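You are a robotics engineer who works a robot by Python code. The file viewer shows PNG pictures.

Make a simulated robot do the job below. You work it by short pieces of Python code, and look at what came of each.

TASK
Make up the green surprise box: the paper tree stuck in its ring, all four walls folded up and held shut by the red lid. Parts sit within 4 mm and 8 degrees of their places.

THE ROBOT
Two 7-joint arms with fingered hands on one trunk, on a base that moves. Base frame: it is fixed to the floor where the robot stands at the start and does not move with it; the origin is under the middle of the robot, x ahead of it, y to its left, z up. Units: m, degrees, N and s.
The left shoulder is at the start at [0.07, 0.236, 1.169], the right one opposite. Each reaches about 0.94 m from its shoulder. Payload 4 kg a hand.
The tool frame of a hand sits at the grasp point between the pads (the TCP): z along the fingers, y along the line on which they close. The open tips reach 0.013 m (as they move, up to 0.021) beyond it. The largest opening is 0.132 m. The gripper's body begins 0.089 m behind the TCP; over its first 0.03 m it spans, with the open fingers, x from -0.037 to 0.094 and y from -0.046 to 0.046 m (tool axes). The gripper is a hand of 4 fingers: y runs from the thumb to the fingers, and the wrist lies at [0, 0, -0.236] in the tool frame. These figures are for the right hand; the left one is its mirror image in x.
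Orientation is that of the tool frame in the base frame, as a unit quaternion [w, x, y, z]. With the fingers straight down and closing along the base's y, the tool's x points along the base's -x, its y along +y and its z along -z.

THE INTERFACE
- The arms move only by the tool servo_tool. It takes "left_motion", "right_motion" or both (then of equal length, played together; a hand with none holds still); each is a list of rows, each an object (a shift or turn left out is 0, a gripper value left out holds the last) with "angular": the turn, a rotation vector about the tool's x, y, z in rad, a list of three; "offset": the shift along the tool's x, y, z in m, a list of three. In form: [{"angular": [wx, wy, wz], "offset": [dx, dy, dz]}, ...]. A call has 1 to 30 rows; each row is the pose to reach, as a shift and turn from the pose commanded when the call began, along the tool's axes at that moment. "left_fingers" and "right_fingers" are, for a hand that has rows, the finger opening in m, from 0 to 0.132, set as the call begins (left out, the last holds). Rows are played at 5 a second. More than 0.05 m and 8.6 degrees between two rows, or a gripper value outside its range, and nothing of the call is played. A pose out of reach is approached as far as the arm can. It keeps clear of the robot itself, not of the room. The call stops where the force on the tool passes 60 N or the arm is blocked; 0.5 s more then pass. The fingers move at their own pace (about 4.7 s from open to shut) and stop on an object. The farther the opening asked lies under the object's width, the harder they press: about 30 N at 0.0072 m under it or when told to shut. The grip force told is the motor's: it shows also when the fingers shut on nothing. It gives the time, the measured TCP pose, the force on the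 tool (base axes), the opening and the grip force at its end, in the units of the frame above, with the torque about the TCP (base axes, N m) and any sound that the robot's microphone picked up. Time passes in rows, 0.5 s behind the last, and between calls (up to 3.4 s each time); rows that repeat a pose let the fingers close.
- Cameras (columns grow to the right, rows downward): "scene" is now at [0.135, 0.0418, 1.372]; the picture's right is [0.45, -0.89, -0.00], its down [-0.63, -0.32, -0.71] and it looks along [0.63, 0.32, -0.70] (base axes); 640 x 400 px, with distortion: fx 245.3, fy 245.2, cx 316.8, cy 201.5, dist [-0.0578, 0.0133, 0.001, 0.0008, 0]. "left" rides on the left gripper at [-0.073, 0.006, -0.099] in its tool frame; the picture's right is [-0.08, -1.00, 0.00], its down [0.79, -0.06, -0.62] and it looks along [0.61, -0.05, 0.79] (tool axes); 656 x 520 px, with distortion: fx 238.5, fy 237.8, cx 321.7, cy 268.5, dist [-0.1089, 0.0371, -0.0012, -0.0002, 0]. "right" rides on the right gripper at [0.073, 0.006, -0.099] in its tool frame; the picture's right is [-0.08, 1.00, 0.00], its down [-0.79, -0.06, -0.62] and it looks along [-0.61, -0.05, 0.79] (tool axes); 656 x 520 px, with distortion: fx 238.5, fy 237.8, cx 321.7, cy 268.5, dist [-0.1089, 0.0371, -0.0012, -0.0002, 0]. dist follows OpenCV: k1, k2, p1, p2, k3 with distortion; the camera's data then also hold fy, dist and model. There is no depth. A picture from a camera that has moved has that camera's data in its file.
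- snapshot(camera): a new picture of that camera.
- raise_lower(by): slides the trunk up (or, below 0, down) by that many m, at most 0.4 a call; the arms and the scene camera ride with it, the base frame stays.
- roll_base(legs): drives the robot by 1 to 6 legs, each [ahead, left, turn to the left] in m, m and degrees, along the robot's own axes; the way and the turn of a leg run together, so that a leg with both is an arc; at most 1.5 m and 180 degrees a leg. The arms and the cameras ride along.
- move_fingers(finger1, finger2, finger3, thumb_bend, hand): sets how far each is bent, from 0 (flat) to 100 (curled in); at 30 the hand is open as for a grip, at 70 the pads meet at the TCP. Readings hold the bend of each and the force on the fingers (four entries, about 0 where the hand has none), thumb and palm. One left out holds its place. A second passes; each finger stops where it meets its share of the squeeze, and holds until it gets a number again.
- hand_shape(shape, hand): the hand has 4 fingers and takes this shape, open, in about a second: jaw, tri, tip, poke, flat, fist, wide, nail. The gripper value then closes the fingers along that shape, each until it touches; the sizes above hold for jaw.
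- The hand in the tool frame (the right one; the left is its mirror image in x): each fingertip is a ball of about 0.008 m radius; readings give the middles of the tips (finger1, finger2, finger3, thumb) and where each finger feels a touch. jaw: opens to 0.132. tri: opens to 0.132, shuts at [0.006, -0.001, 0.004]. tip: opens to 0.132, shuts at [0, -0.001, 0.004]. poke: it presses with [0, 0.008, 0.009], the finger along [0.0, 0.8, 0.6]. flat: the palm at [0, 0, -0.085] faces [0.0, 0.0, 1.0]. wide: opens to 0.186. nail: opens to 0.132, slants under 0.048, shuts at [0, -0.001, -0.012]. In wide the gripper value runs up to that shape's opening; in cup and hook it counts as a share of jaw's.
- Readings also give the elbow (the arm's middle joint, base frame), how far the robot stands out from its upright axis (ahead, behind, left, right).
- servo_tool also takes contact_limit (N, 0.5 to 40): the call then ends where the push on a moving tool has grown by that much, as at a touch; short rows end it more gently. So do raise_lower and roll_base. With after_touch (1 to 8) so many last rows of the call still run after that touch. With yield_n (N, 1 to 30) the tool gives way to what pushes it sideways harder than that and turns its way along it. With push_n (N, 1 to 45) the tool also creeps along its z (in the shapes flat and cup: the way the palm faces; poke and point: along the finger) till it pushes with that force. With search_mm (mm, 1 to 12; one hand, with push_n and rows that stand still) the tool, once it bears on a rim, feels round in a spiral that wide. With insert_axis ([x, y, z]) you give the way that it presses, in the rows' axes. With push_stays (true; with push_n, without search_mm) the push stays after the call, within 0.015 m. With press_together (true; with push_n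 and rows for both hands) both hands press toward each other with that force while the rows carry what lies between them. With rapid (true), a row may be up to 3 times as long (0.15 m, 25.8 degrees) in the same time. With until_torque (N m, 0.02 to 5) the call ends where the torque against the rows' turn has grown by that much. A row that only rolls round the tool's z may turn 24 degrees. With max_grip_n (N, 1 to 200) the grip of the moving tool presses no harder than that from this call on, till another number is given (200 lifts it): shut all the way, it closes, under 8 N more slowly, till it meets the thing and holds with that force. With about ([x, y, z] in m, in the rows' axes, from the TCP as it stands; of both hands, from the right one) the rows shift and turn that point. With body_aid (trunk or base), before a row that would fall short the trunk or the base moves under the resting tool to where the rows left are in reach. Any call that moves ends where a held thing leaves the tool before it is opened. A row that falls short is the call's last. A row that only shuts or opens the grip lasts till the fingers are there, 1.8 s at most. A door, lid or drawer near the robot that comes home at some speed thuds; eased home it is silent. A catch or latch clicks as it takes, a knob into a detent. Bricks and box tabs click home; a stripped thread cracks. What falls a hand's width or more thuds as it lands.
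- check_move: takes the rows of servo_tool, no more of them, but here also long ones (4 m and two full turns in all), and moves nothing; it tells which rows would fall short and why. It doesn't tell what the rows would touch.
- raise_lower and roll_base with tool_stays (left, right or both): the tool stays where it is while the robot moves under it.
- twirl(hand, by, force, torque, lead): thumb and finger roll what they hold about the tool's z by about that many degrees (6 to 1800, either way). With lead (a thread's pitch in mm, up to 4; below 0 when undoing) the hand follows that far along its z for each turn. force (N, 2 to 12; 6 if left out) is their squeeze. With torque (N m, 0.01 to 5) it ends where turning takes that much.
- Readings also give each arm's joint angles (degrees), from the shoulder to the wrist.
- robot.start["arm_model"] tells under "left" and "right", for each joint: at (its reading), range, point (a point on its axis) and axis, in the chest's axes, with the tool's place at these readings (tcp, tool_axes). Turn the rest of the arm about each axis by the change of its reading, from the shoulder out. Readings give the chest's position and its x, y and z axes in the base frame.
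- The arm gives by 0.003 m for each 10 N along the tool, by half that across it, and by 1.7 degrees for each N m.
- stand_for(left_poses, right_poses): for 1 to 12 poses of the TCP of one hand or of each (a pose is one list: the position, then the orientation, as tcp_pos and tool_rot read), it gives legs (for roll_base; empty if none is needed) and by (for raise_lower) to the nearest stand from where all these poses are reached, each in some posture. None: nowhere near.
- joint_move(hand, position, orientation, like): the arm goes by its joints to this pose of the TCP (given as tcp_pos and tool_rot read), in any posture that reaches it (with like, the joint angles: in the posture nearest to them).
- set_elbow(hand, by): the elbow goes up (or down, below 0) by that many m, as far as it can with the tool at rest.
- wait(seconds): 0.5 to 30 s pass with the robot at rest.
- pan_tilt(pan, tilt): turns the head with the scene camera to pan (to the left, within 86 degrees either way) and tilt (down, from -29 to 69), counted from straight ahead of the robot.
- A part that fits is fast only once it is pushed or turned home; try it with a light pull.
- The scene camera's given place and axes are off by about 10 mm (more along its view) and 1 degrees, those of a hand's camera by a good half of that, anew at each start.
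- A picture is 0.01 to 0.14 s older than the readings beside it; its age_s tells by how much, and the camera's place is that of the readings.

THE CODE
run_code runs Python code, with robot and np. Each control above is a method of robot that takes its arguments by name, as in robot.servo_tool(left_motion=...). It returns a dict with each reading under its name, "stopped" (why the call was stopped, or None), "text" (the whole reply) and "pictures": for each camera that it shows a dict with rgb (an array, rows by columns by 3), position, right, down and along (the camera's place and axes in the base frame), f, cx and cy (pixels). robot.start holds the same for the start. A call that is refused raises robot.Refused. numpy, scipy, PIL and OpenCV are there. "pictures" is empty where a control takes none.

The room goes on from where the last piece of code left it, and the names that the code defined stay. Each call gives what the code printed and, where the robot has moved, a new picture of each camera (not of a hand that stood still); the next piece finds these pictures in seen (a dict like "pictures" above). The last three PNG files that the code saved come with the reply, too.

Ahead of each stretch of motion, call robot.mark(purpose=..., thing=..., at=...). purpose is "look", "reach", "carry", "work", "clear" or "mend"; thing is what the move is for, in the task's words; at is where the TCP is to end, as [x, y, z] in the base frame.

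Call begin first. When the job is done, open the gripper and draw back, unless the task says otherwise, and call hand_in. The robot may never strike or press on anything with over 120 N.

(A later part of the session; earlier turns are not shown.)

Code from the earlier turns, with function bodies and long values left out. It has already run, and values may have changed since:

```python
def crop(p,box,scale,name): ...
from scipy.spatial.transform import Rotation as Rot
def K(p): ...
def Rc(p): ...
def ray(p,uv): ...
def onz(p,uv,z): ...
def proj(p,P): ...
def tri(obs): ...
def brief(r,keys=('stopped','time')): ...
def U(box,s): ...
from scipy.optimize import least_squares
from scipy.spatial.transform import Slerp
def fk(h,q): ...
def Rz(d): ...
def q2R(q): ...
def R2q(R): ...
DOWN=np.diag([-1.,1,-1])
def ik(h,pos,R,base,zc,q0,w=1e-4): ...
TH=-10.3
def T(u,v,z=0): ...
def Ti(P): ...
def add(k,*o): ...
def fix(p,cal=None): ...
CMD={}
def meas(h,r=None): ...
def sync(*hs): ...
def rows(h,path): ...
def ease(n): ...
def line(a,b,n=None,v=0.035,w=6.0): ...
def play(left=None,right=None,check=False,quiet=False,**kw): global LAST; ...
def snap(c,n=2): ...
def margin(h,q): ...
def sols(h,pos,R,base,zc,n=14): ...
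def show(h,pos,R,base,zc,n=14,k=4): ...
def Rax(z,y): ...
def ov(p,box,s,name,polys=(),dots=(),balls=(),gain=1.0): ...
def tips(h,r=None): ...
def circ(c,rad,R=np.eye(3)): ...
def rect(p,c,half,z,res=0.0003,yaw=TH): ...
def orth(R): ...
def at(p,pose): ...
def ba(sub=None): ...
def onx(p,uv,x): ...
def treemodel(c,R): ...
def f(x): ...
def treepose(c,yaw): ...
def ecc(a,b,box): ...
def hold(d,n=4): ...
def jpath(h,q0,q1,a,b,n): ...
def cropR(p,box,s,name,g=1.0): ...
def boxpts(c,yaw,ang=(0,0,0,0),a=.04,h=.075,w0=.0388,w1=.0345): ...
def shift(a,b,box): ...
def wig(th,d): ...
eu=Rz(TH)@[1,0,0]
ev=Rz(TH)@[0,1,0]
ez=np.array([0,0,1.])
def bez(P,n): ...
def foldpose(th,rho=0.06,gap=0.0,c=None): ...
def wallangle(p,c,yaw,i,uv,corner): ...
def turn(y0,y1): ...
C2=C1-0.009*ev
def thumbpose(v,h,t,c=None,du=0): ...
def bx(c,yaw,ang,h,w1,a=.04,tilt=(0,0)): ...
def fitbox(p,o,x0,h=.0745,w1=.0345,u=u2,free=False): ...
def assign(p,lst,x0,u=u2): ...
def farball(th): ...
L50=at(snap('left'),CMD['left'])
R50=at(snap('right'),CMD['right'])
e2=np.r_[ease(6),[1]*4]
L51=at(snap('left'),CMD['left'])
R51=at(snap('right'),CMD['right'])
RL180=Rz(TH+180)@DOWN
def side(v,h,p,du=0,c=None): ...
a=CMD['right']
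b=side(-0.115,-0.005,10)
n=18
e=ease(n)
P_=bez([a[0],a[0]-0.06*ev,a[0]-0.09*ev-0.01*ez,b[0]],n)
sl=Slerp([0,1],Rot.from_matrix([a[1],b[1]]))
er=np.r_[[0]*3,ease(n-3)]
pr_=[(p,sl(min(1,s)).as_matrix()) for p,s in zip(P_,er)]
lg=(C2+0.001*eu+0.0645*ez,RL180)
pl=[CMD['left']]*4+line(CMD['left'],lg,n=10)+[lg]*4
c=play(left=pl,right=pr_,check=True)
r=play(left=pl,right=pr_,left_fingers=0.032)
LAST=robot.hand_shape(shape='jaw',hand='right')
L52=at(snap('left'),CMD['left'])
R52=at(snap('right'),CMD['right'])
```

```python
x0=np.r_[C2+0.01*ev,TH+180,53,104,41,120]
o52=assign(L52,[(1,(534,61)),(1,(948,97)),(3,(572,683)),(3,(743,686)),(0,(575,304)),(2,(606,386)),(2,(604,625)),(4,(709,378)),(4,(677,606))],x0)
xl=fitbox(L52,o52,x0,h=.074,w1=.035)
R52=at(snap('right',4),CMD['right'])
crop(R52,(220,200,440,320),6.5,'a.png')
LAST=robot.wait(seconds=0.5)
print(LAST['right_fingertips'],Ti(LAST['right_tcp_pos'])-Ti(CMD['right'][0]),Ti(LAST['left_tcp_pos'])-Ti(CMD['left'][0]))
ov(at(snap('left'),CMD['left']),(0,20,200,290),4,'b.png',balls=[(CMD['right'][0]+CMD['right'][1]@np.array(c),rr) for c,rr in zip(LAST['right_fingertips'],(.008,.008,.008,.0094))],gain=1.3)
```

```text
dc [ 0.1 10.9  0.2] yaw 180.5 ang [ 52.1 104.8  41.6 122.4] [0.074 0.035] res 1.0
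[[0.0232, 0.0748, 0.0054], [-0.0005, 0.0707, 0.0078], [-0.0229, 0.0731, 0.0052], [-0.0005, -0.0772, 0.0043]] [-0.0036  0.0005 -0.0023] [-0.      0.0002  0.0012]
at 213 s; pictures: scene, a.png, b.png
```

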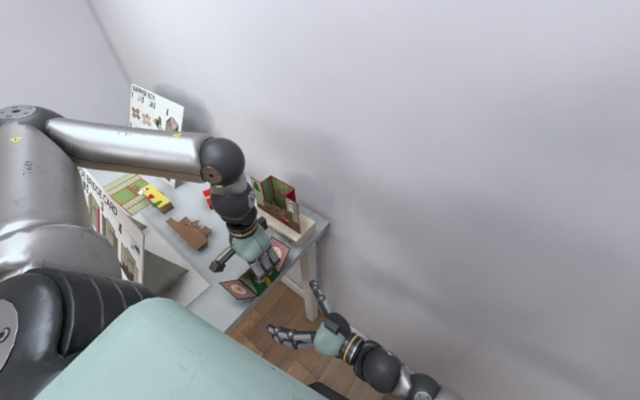

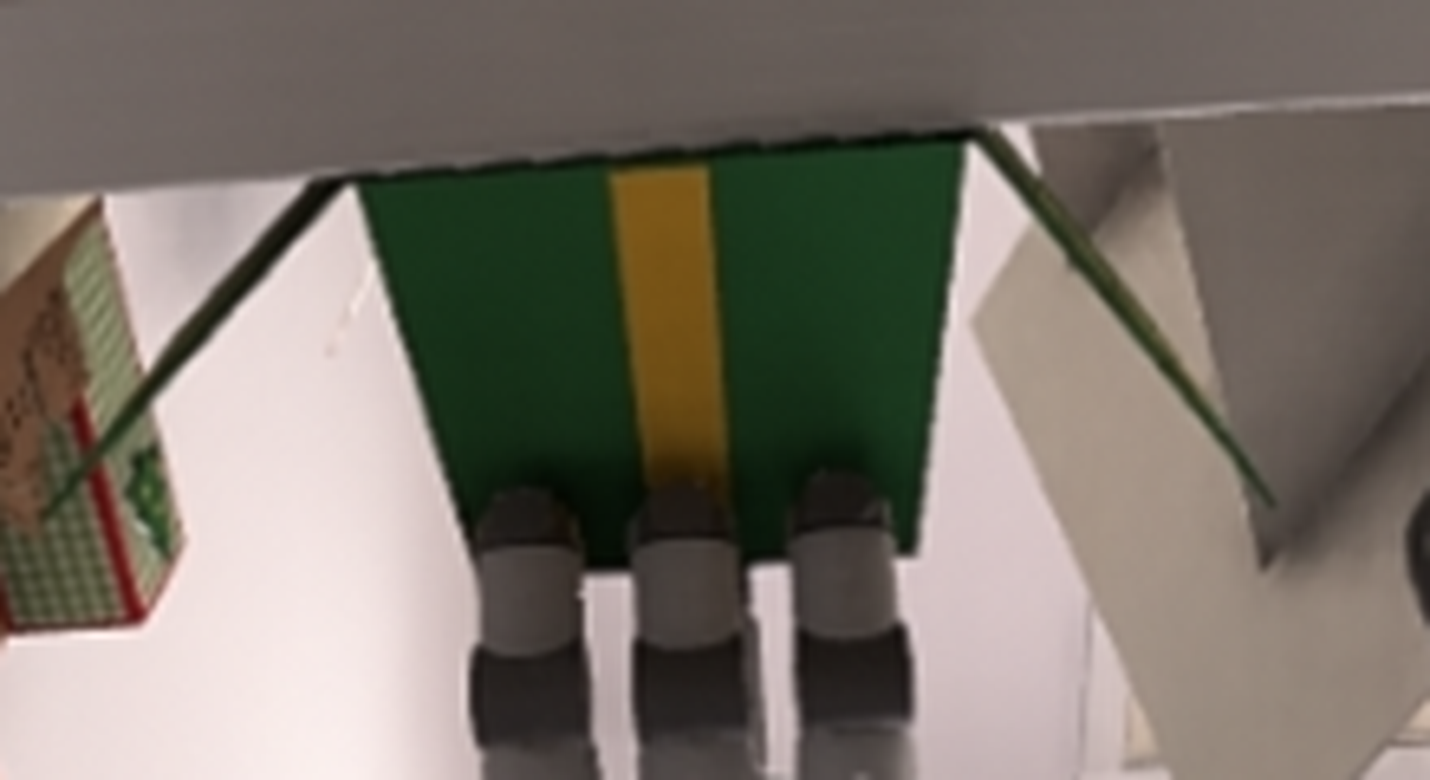

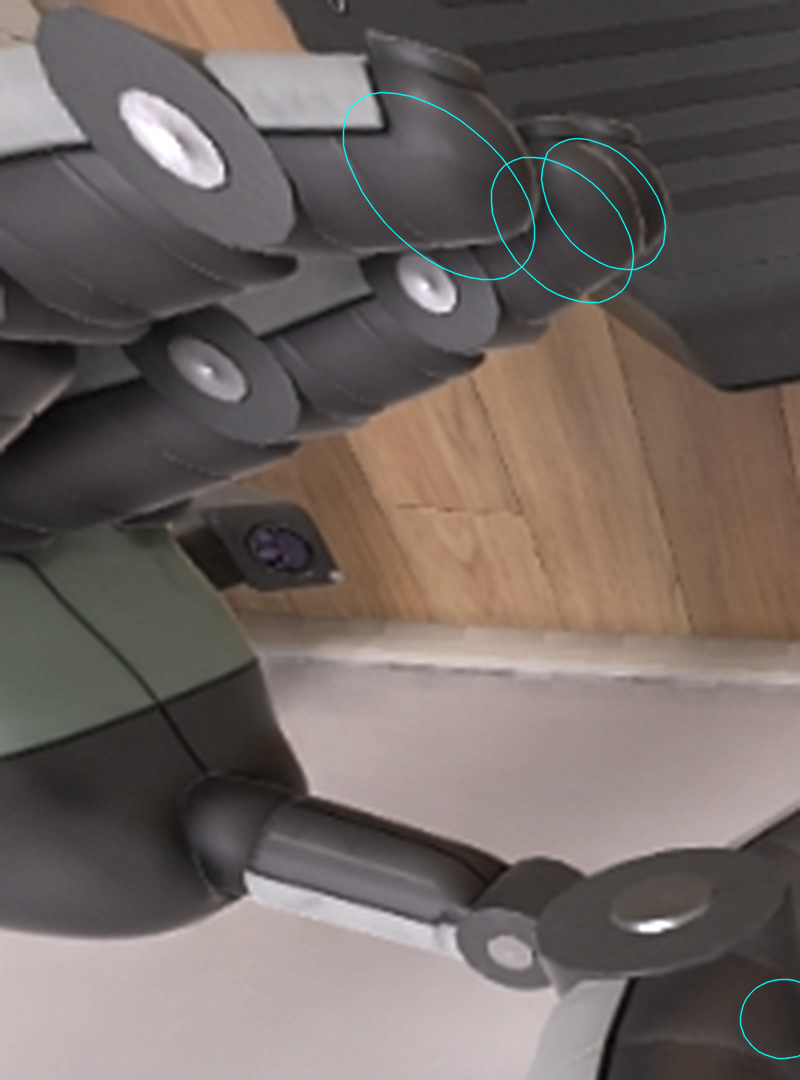

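```python
CMD['right']=(CMD['right'][0]-0.004*eu-0.0015*ez,CMD['right'][1])
R52=at(R52,CMD['right']);u65=U((220,200),6.5)
oR=assign(R52,[(1,(1276,507)),(3,(44,518)),(2,(917,554)),(2,(967,137)),(2,(356,184))],xl,u=u65)
def f(d): 
    P=bx(xl[:3]+Rz(TH)@d,xl[3],xl[4:8],.074,.035);return np.concatenate([proj(fix(R52),P[k])-u65(*v) for k,v in oR.items()])
s=least_squares(f,np.zeros(3),x_scale=.001);print(s.x*1000,s.fun.round(1))
C3=C2+0.011*ev+0.0003*eu
FT3=np.array([-.023,.074,.005]);THB=np.array([0,-.076,.004])
def sidepose(u,v,h,yaw,roll,p=10):
    # (u,v,h): place of the top fingertip relative to the box; yaw>0 lets the thumb trail, roll>0 lowers the thumb
    t=np.radians(p);R=Rax(np.cos(t)*ev-np.sin(t)*ez,-eu)
    R=Rz(-yaw)@Rot.from_rotvec(ev*np.radians(roll)).as_matrix()@R
    return C3+u*eu+v*ev+h*ez-R@FT3,R
def tipsrel(pose): return (np.array([FT3,[0,.074,.005],[.023,.074,.005],THB])@pose[1].T+pose[0]-C3)@Rz(TH)
print(tipsrel(CMD['right']))
keys=[(-.104,-.055,.057,13,7),(-.104,-.024,.057,13,7),(-.088,-.022,.057,12,7),(-.066,-.022,.057,11,7),(-.066,-.018,.057,0,7)]
for k in keys:
    ps=sidepose(*k);print(k);print(tipsrel(ps).round(3))
    print('  knuckles',(((np.array([[-.023,.052,-.047],[0,-.053,-.047],[0,0,-.085],[0,0,-.236]])@ps[1].T)+ps[0]-C3)@Rz(TH)).round(3).tolist())
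```

```text
[ 0.1125 -2.1186  0.33  ] [ 0.2 -0.5 -0.   0.1  0.2 -0.4  0.   0.8 -0.4 -0. ]
[[-0.0783 -0.1215  0.0161]
 [-0.0783 -0.1255 -0.0066]
 [-0.0783 -0.1295 -0.0292]
 [ 0.0717 -0.1265 -0.0064]]
(-0.104, -0.055, 0.057, 13, 7)
[[-0.104 -0.055  0.057]
 [-0.108 -0.058  0.035]
 [-0.111 -0.062  0.012]
 [ 0.037 -0.093  0.016]]
  knuckles [[-0.093, -0.11, 0.063], [0.005, -0.137, 0.028], [-0.054, -0.162, 0.041], [-0.084, -0.307, 0.067]]
(-0.104, -0.024, 0.057, 13, 7)
[[-0.104 -0.024  0.057]
 [-0.108 -0.027  0.035]
 [-0.111 -0.031  0.012]
 [ 0.037 -0.062  0.016]]
  knuckles [[-0.093, -0.079, 0.063], [0.005, -0.106, 0.028], [-0.054, -0.131, 0.041], [-0.084, -0.276, 0.067]]
(-0.088, -0.022, 0.057, 12, 7)
[[-0.088 -0.022  0.057]
 [-0.092 -0.025  0.035]
 [-0.095 -0.029  0.012]
 [ 0.054 -0.057  0.016]]
  knuckles [[-0.076, -0.077, 0.063], [0.022, -0.102, 0.028], [-0.036, -0.128, 0.041], [-0.064, -0.274, 0.067]]
(-0.066, -0.022, 0.057, 11, 7)
[[-0.066 -0.022  0.057]
 [-0.069 -0.025  0.035]
 [-0.073 -0.029  0.012]
 [ 0.077 -0.055  0.016]]
  knuckles [[-0.053, -0.077, 0.063], [0.046, -0.1, 0.028], [-0.012, -0.127, 0.041], [-0.038, -0.273, 0.067]]
(-0.066, -0.018, 0.057, 0, 7)
[[-0.066 -0.018  0.057]
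 [-0.069 -0.022  0.035]
 [-0.072 -0.026  0.012]
 [ 0.08  -0.023  0.016]]
  knuckles [[-0.043, -0.069, 0.063], [0.058, -0.073, 0.028], [0.007, -0.111, 0.041], [0.01, -0.259, 0.067]]
at 213 s; pictures: none, as the robot has not moved
```

```python
from scipy.interpolate import PchipInterpolator as PC
k0=(-.0783,-.1215,.0161,0,0)
ks=np.array([k0,(-.100,-.075,.050,10,5.5),(-.104,-.050,.057,13,7),(-.102,-.028,.057,13,7),(-.088,-.023,.057,12,7),(-.067,-.023,.057,11,7),(-.066,-.017,.057,0,7)])
tt_=[0,6,8.5,11,13.5,17,22]
pr_=[sidepose(*k) for k in PC(tt_,ks)(np.arange(1,23))]
lg=(C3+0.0004*eu+0.0645*ez,RL180)
pl=line(CMD['left'],lg,n=8)+[lg]*14
robot.mark(purpose='reach',thing='side walls of the green surprise box',at=pr_[-1][0].round(4).tolist())
c=play(left=pl,right=pr_,check=True)
assert 'short' not in c['text']
r=play(left=pl,right=pr_);print(r['right_fingertips'],r['right_joint angles'])
L53=at(snap('left'),CMD['left']);R53=at(snap('right'),CMD['right'])
ov(L53,(0,0,656,480),2,'a.png',polys=boxpts(C3,TH+180,(74,113,44,113),h=.074,w1=.035),gain=1.3)
ov(R53,(0,100,656,520),2,'b.png',polys=boxpts(C3,TH+180,(74,113,44,113),h=.074,w1=.035),gain=1.2)
```

```text
check: every row is in reach
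left fingertips at the last pose, as now bent (base frame): [[0.651, -0.061, 0.86], [0.673, -0.065, 0.86], [0.696, -0.069, 0.86], [0.682, -0.017, 0.862]]
right fingertips at the last pose, as now bent (base frame): [[0.602, -0.054, 0.812], [0.61, -0.047, 0.834], [0.609, -0.047, 0.857], [0.753, -0.077, 0.817]]
{'stopped': None, 'time': 217.9}
left [0.6775, -0.0433, 0.865] [0.001, 0.996, -0.088, 0.0] F [-0.3, -0.7, -0.6] open 0.0298 grip 1.5 ff [0.1, 0.1, 0.1, 0.0, 0.0, 0.1]
right [0.6784, -0.0672, 0.8258] [0.461, -0.463, 0.61, 0.448] F [-0.7, -0.2, 0.6] open 0.1315 grip 0.0 ff [0.1, 0.2, 0.0, 0.0, 0.1, 0.1]
base [0.3471, -0.3613, 0.4] chest [0.3498, -0.358, 1.1883] head [26.9, 44.6] out [0.42, 0.288, 0.632, 0.353]
[[0.0232, 0.0748, 0.0054], [0.0, 0.0649, 0.01], [-0.0229, 0.0731, 0.0052], [0.0008, -0.0756, 0.0049]] [27.1, 14.8, -80.8, 102.8, -6.1, -10.7, -53.4]
at 218 s; pictures: scene, right, left, a.png, b.png
```

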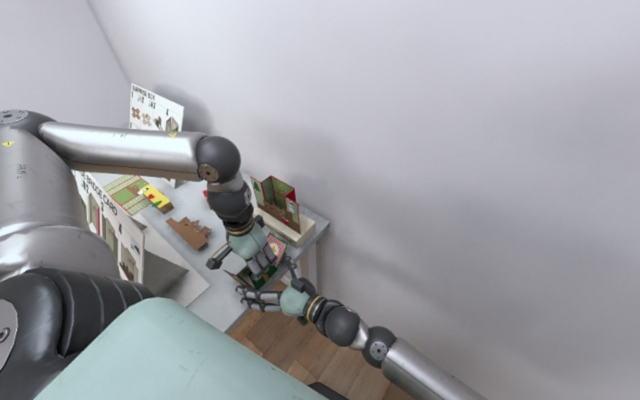

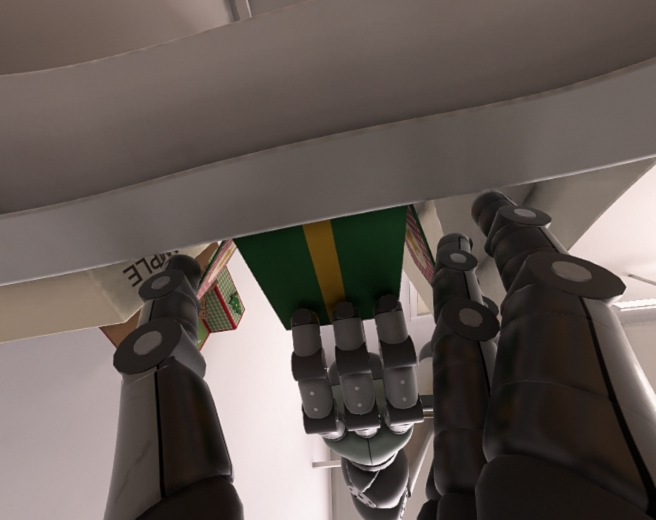

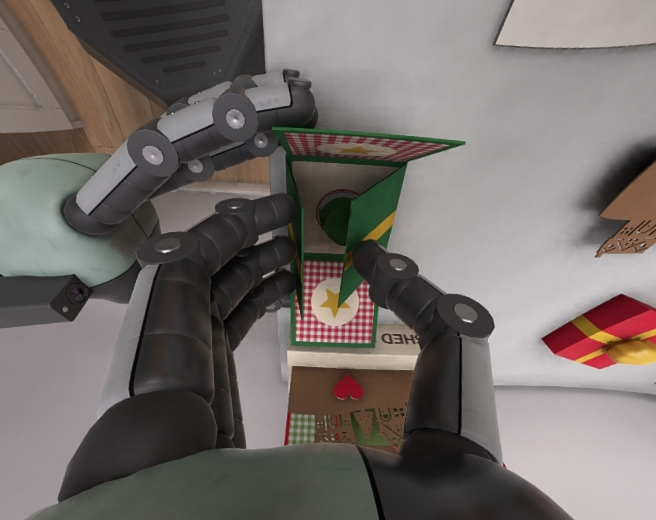

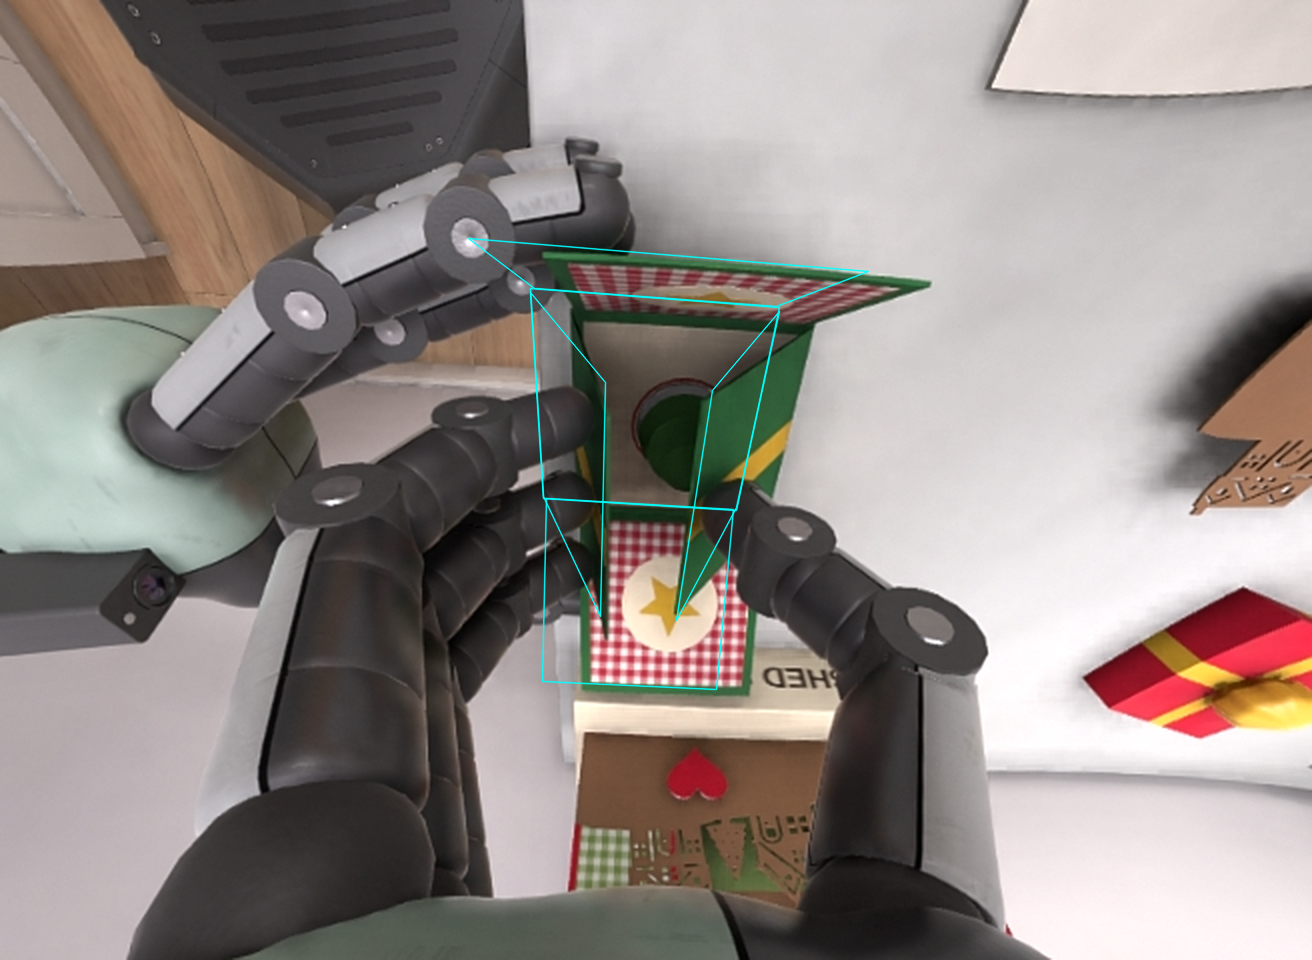

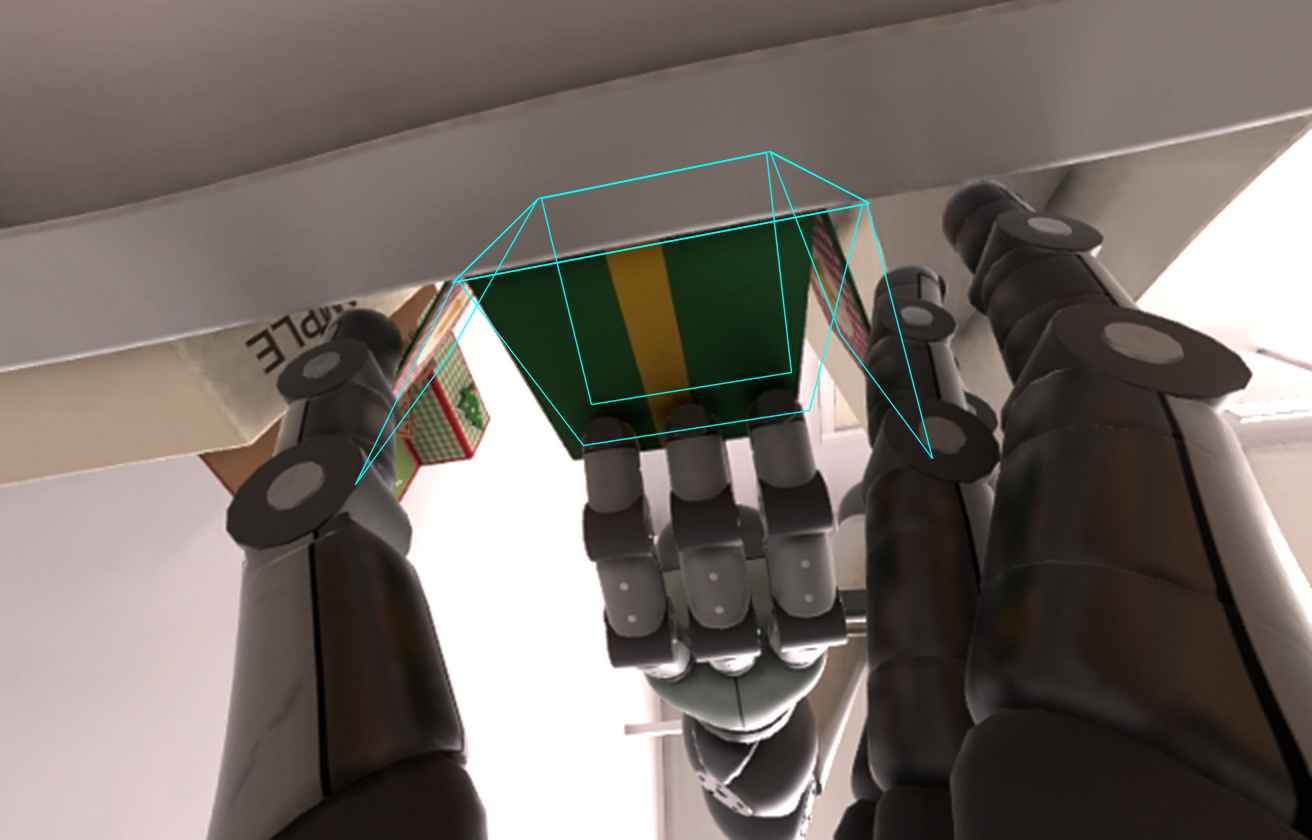

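```python
x0=np.r_[C3+0.012*ev+0.006*eu,TH+180,72,104,45,122]
o53=assign(L53,[(1,(543,256)),(1,(932,284)),(3,(581,689)),(3,(750,696)),(0,(583,321)),(2,(607,640)),(4,(701,397)),(4,(677,618))],x0)
xl=fitbox(L53,o53,x0,h=.074,w1=.035)
g=side(0.0,0.0345,10,du=0.0008,c=C3)
robot.mark(purpose='work',thing='side walls of the green surprise box',at=g[0].round(4).tolist())
pr_=[CMD['right']]*1+line(CMD['right'],g,n=10)+[g]
r=play(right=pr_,right_fingers=0.083,max_grip_n=8);print(r['right_fingertips'],r.get('right_touch'))
L54=at(snap('left'),CMD['left']);R54=at(snap('right'),CMD['right'])
crop(np.clip(L54['rgb']*1.4,0,255),(130,100,500,400),3.4,'a.png')
crop(np.clip(R54['rgb']*1.4,0,255),(150,150,520,450),3.4,'b.png')
```

```text
dc [ 4.8 24.7  1. ] yaw 181.1 ang [ 71.6 103.2  40.7 125.2] [0.074 0.035] res 1.8
{'stopped': 'stopped in row 6 (left hand): the held thing left the tool; the commanded pose is now the measured one', 'time': 220.8}
left [0.6774, -0.0431, 0.865] [0.001, 0.996, -0.088, 0.0] F [0.5, -0.7, 0.8] open 0.0328 grip 0.1 ff [0.0, 0.0, 0.1, 0.1, 0.2, 0.1]
right [0.6789, -0.056, 0.8316] [0.474, -0.477, 0.599, 0.434] F [-0.4, -1.0, -0.2] open 0.0749 grip 0.6 ff [0.3, 0.0, 0.3, 0.1, 0.4, 0.1]
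base [0.3471, -0.3613, 0.4] chest [0.3496, -0.3578, 1.1883] head [26.9, 44.6] out [0.401, 0.288, 0.632, 0.342]
[[0.0226, 0.0427, 0.0046], [0.0001, 0.0442, 0.0059], [-0.0229, 0.0433, 0.0045], [0.0001, -0.0525, 0.0036]] [None, None, [-0.0228, 0.0367, 0.0052], [0.0018, -0.0436, 0.0035]]
at 221 s; pictures: scene, right, a.png, b.png
```

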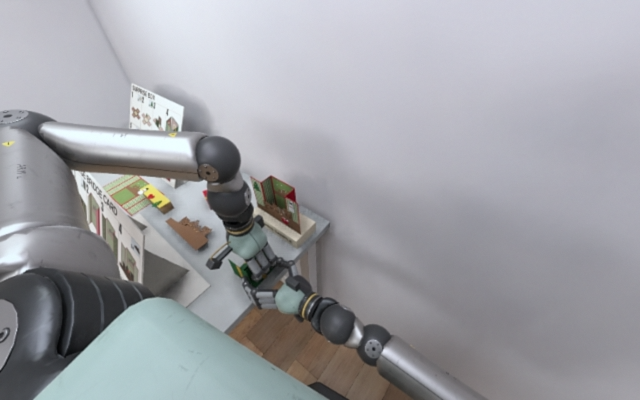

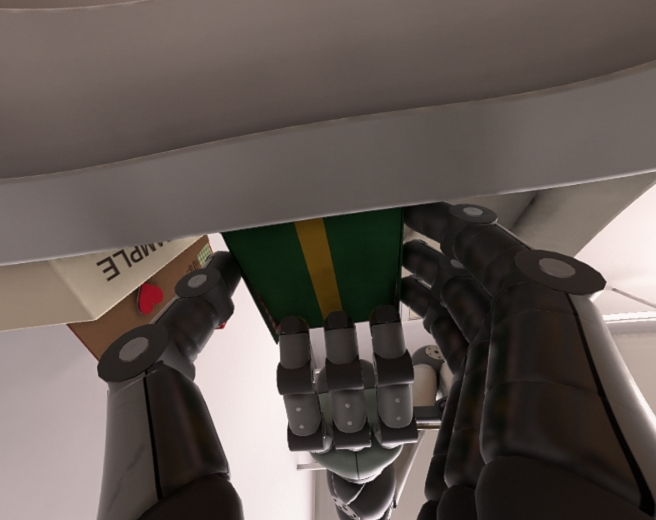

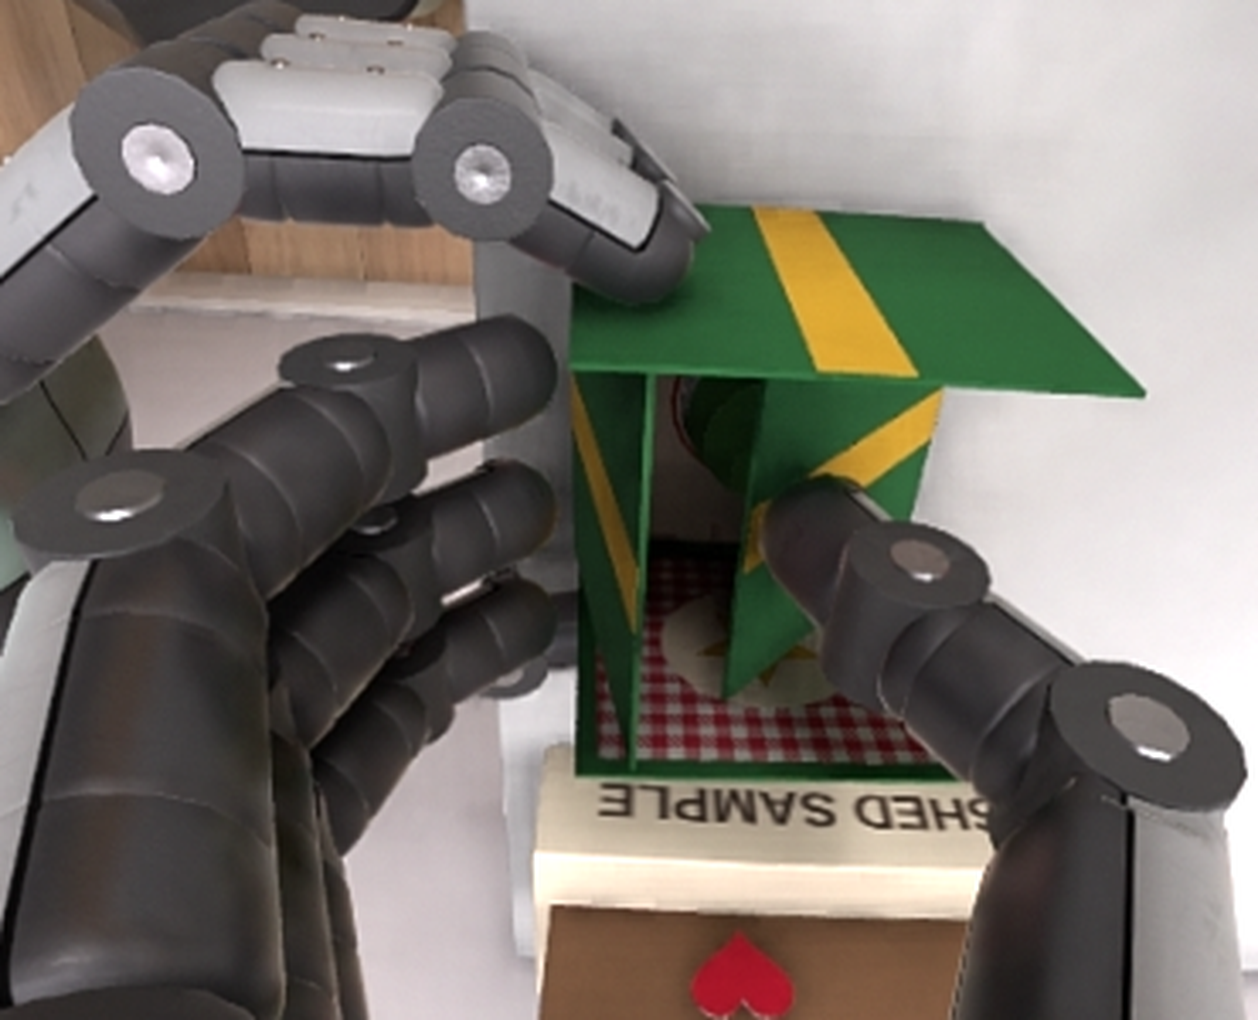

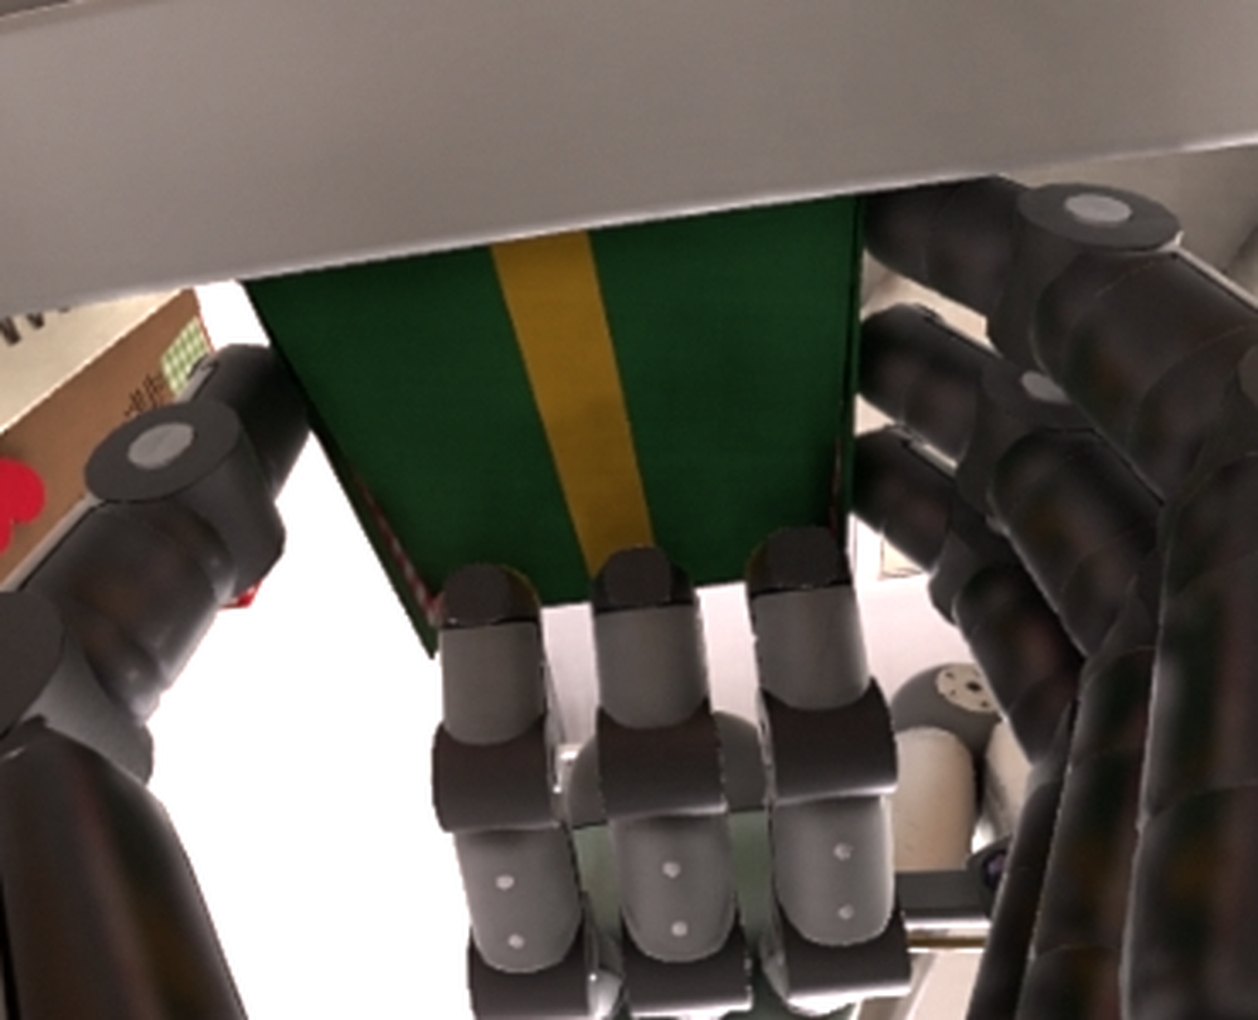

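```python
import inspect
pl=snap('left',3); pr=snap('right',3); ps=snap('scene',3)
from PIL import Image
Image.fromarray(pl['rgb']).resize((1312,1040),Image.LANCZOS).save('a.png')
Image.fromarray(pr['rgb']).resize((1312,1040),Image.LANCZOS).save('b.png')
Image.fromarray(ps['rgb']).resize((1280,800),Image.LANCZOS).save('c.png')
print(CMD)
print(LAST['text'])
```

```text
{'left': (array([ 0.6777, -0.0422,  0.8647]), array([[ 0.9839, -0.1788,  0.    ],
       [-0.1788, -0.9839,  0.    ],
       [ 0.    ,  0.    , -1.    ]])), 'right': (array([ 0.6789, -0.056 ,  0.8316]), array([[-0.095 , -0.9835,  0.1539],
       [-0.1601,  0.1677,  0.9727],
       [-0.9825,  0.0678, -0.1734]]))}
time: 220.8
left_tcp_pos: [0.6774, -0.0431, 0.865]
left_tool_rot: [0.001, 0.996, -0.088, 0.0]
left_wrist_force: [0.5, -0.7, 0.8]
left_torque: [0.0, 0.02, 0.0]
left_opening: 0.0328
left_grasp_force: 0.1
left_shape: jaw
left_bend: [61.0, 61.0, 61.0, 60.0]
left_finger forces: [0.0, 0.0, 0.1, 0.1, 0.2, 0.1]
left_fingertips: [[-0.0233, 0.0239, 0.0046], [-0.0002, 0.0232, 0.0051], [0.0235, 0.0244, 0.0042], [0.0002, -0.0254, 0.0034]]
left_joint angles: [111.6, 72.8, -116.6, 141.8, -81.5, -0.8, 57.2]
left_elbow: [0.5402, 0.1983, 1.2231]
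right_tcp_pos: [0.6789, -0.056, 0.8316]
right_tool_rot: [0.474, -0.477, 0.599, 0.434]
right_wrist_force: [-0.4, -1.0, -0.2]
right_torque: [-0.01, -0.01, 0.03]
right_opening: 0.0749
right_grasp_force: 0.6
right_shape: jaw
right_bend: [49.0, 48.0, 48.0, 45.0]
right_finger forces: [0.3, 0.0, 0.3, 0.1, 0.4, 0.1]
right_fingertips: [[0.0226, 0.0427, 0.0046], [0.0001, 0.0442, 0.0059], [-0.0229, 0.0433, 0.0045], [0.0001, -0.0525, 0.0036]]
right_touch: [-, -, [-0.0228, 0.0367, 0.0052], [0.0018, -0.0436, 0.0035]]
right_joint angles: [27.7, 13.3, -81.5, 102.3, -5.2, -12.1, -56.2]
right_elbow: [0.5822, -0.6452, 0.8855]
right joints allow a turn about the tool's z of: [200.0, -160.0]
trunk travel left (down, up): [-0.668, 0.272]
robot x, y, heading: [0.3471, -0.3613, 0.4]
stands out: [0.401, 0.288, 0.632, 0.342]
chest position: [0.3496, -0.3578, 1.1883]
chest axes: [[1.0, 0.0039, -0.0023], [-0.0039, 1.0, -0.0017], [0.0023, 0.0017, 1.0]]
head pan, tilt: [26.9, 44.6]
stopped in row 6 (left hand): the held thing left the tool; the commanded pose is now the measured one
at 221 s; pictures: a.png, b.png, c.png
```

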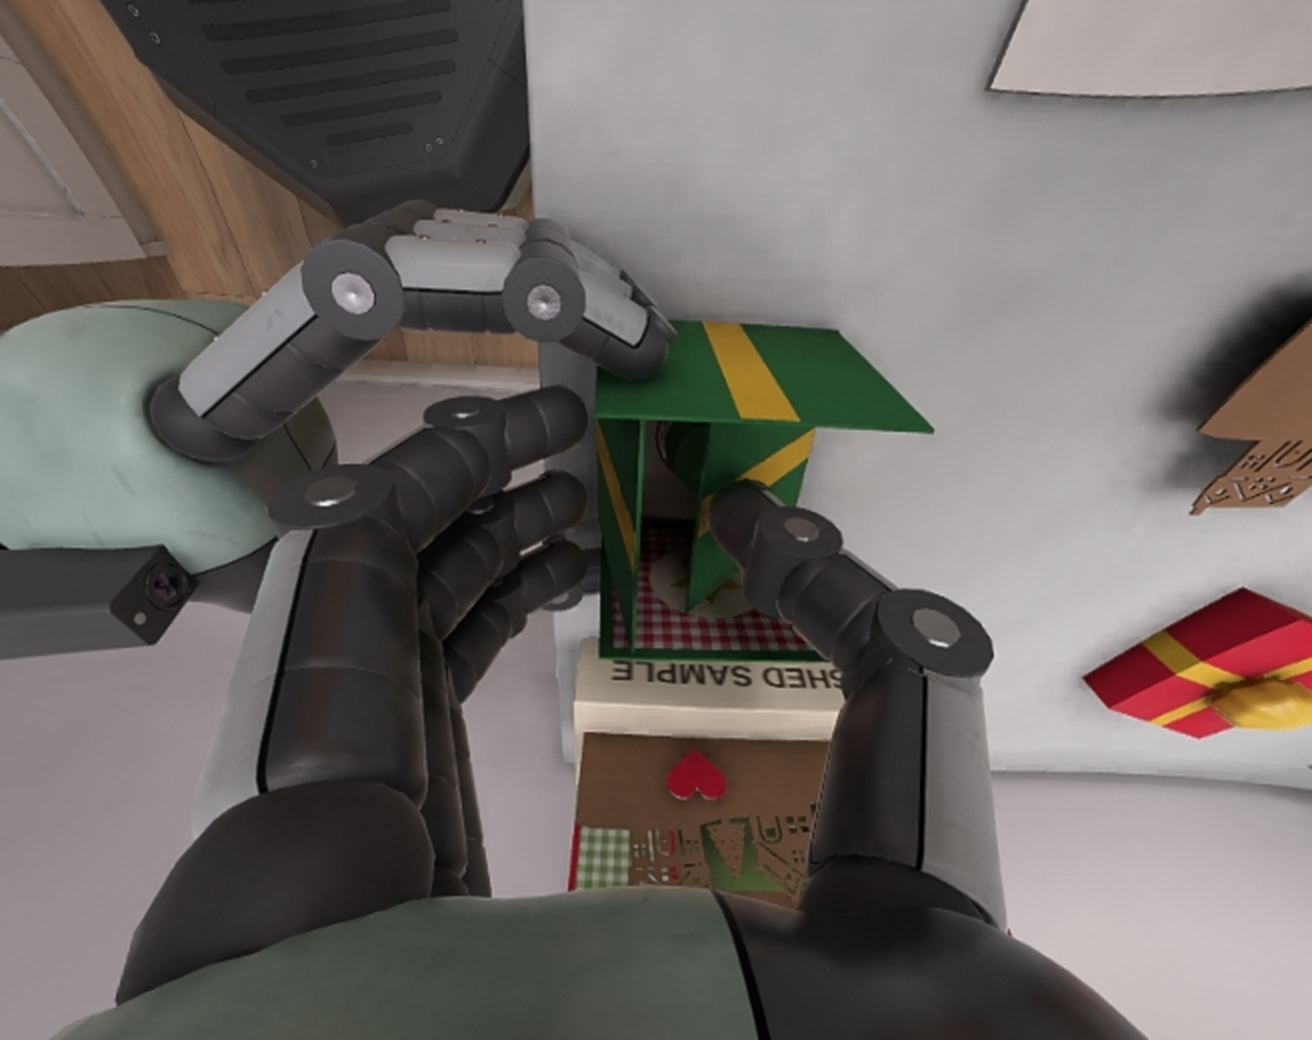

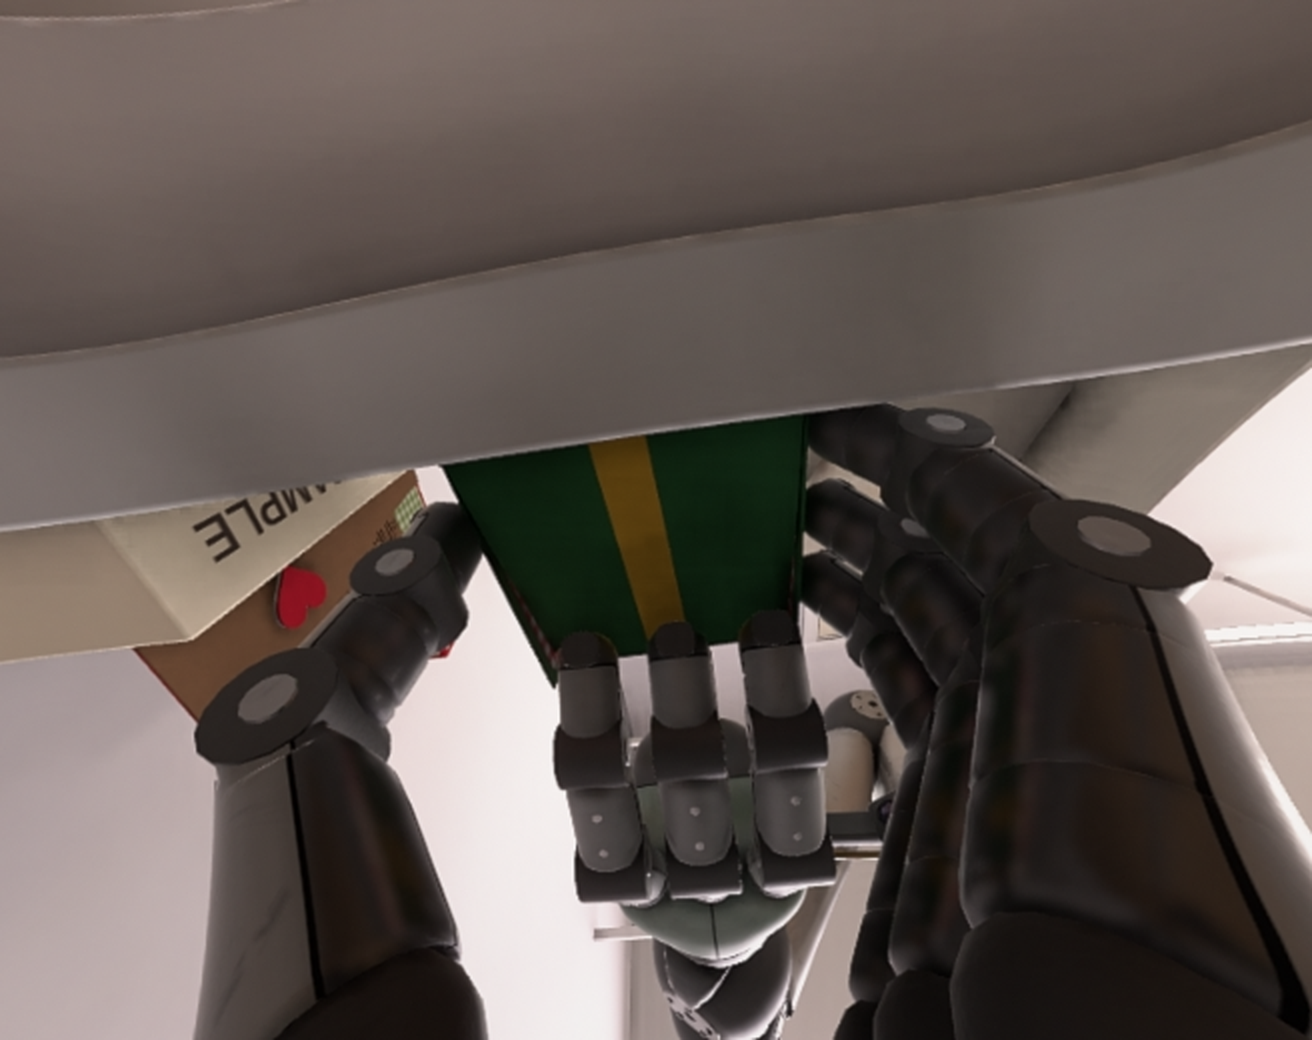

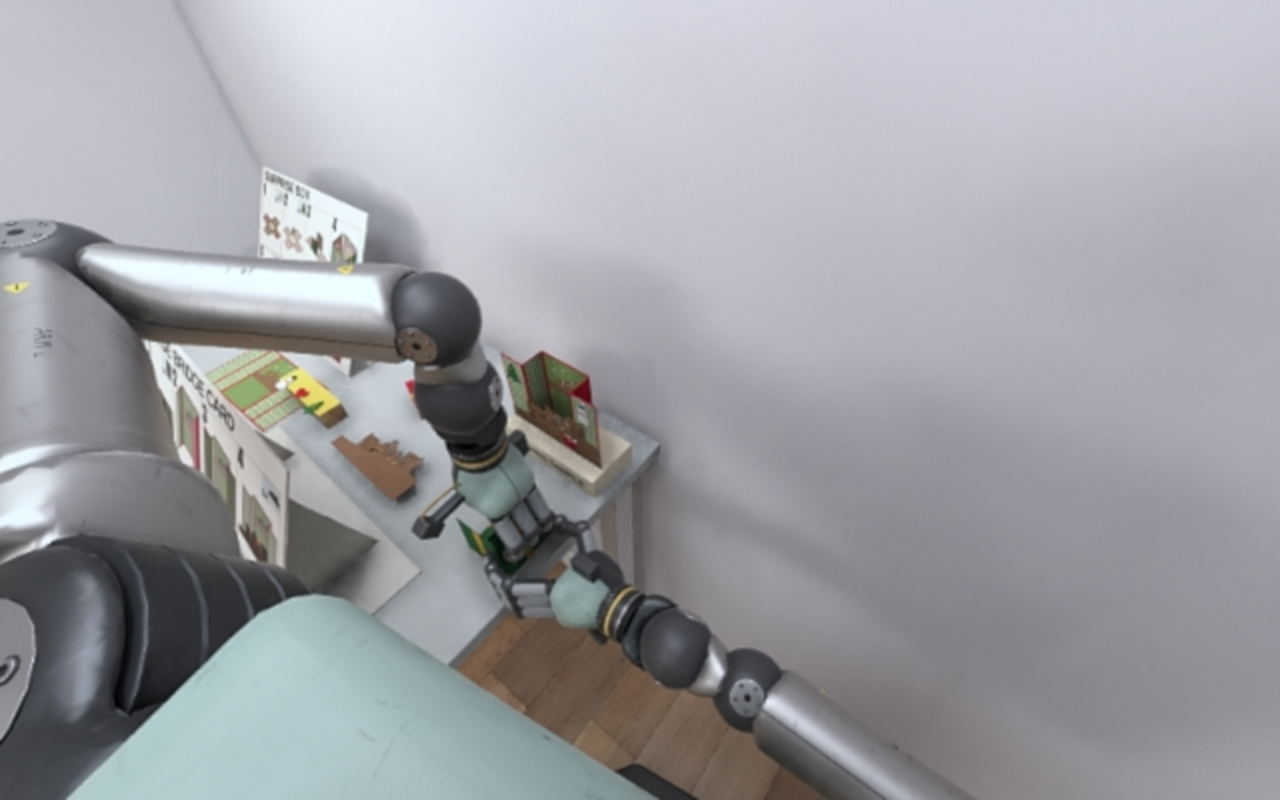

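```python
g=dict(pl); g['rgb']=np.clip((pl['rgb']/255.)**0.65*255,0,255).astype('uint8')
crop(g,(260,140,490,350),5,'a.png')
g=dict(pr); g['rgb']=np.clip((pr['rgb']/255.)**0.6*255,0,255).astype('uint8')
crop(g,(190,180,450,370),5,'b.png')
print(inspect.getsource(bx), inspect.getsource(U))
```

```text
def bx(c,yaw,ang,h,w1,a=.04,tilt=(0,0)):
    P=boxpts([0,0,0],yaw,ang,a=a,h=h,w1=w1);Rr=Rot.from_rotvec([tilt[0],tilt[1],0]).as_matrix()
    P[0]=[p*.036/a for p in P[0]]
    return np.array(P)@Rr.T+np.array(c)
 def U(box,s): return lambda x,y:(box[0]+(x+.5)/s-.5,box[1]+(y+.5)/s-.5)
at 221 s; pictures: a.png, b.png
```

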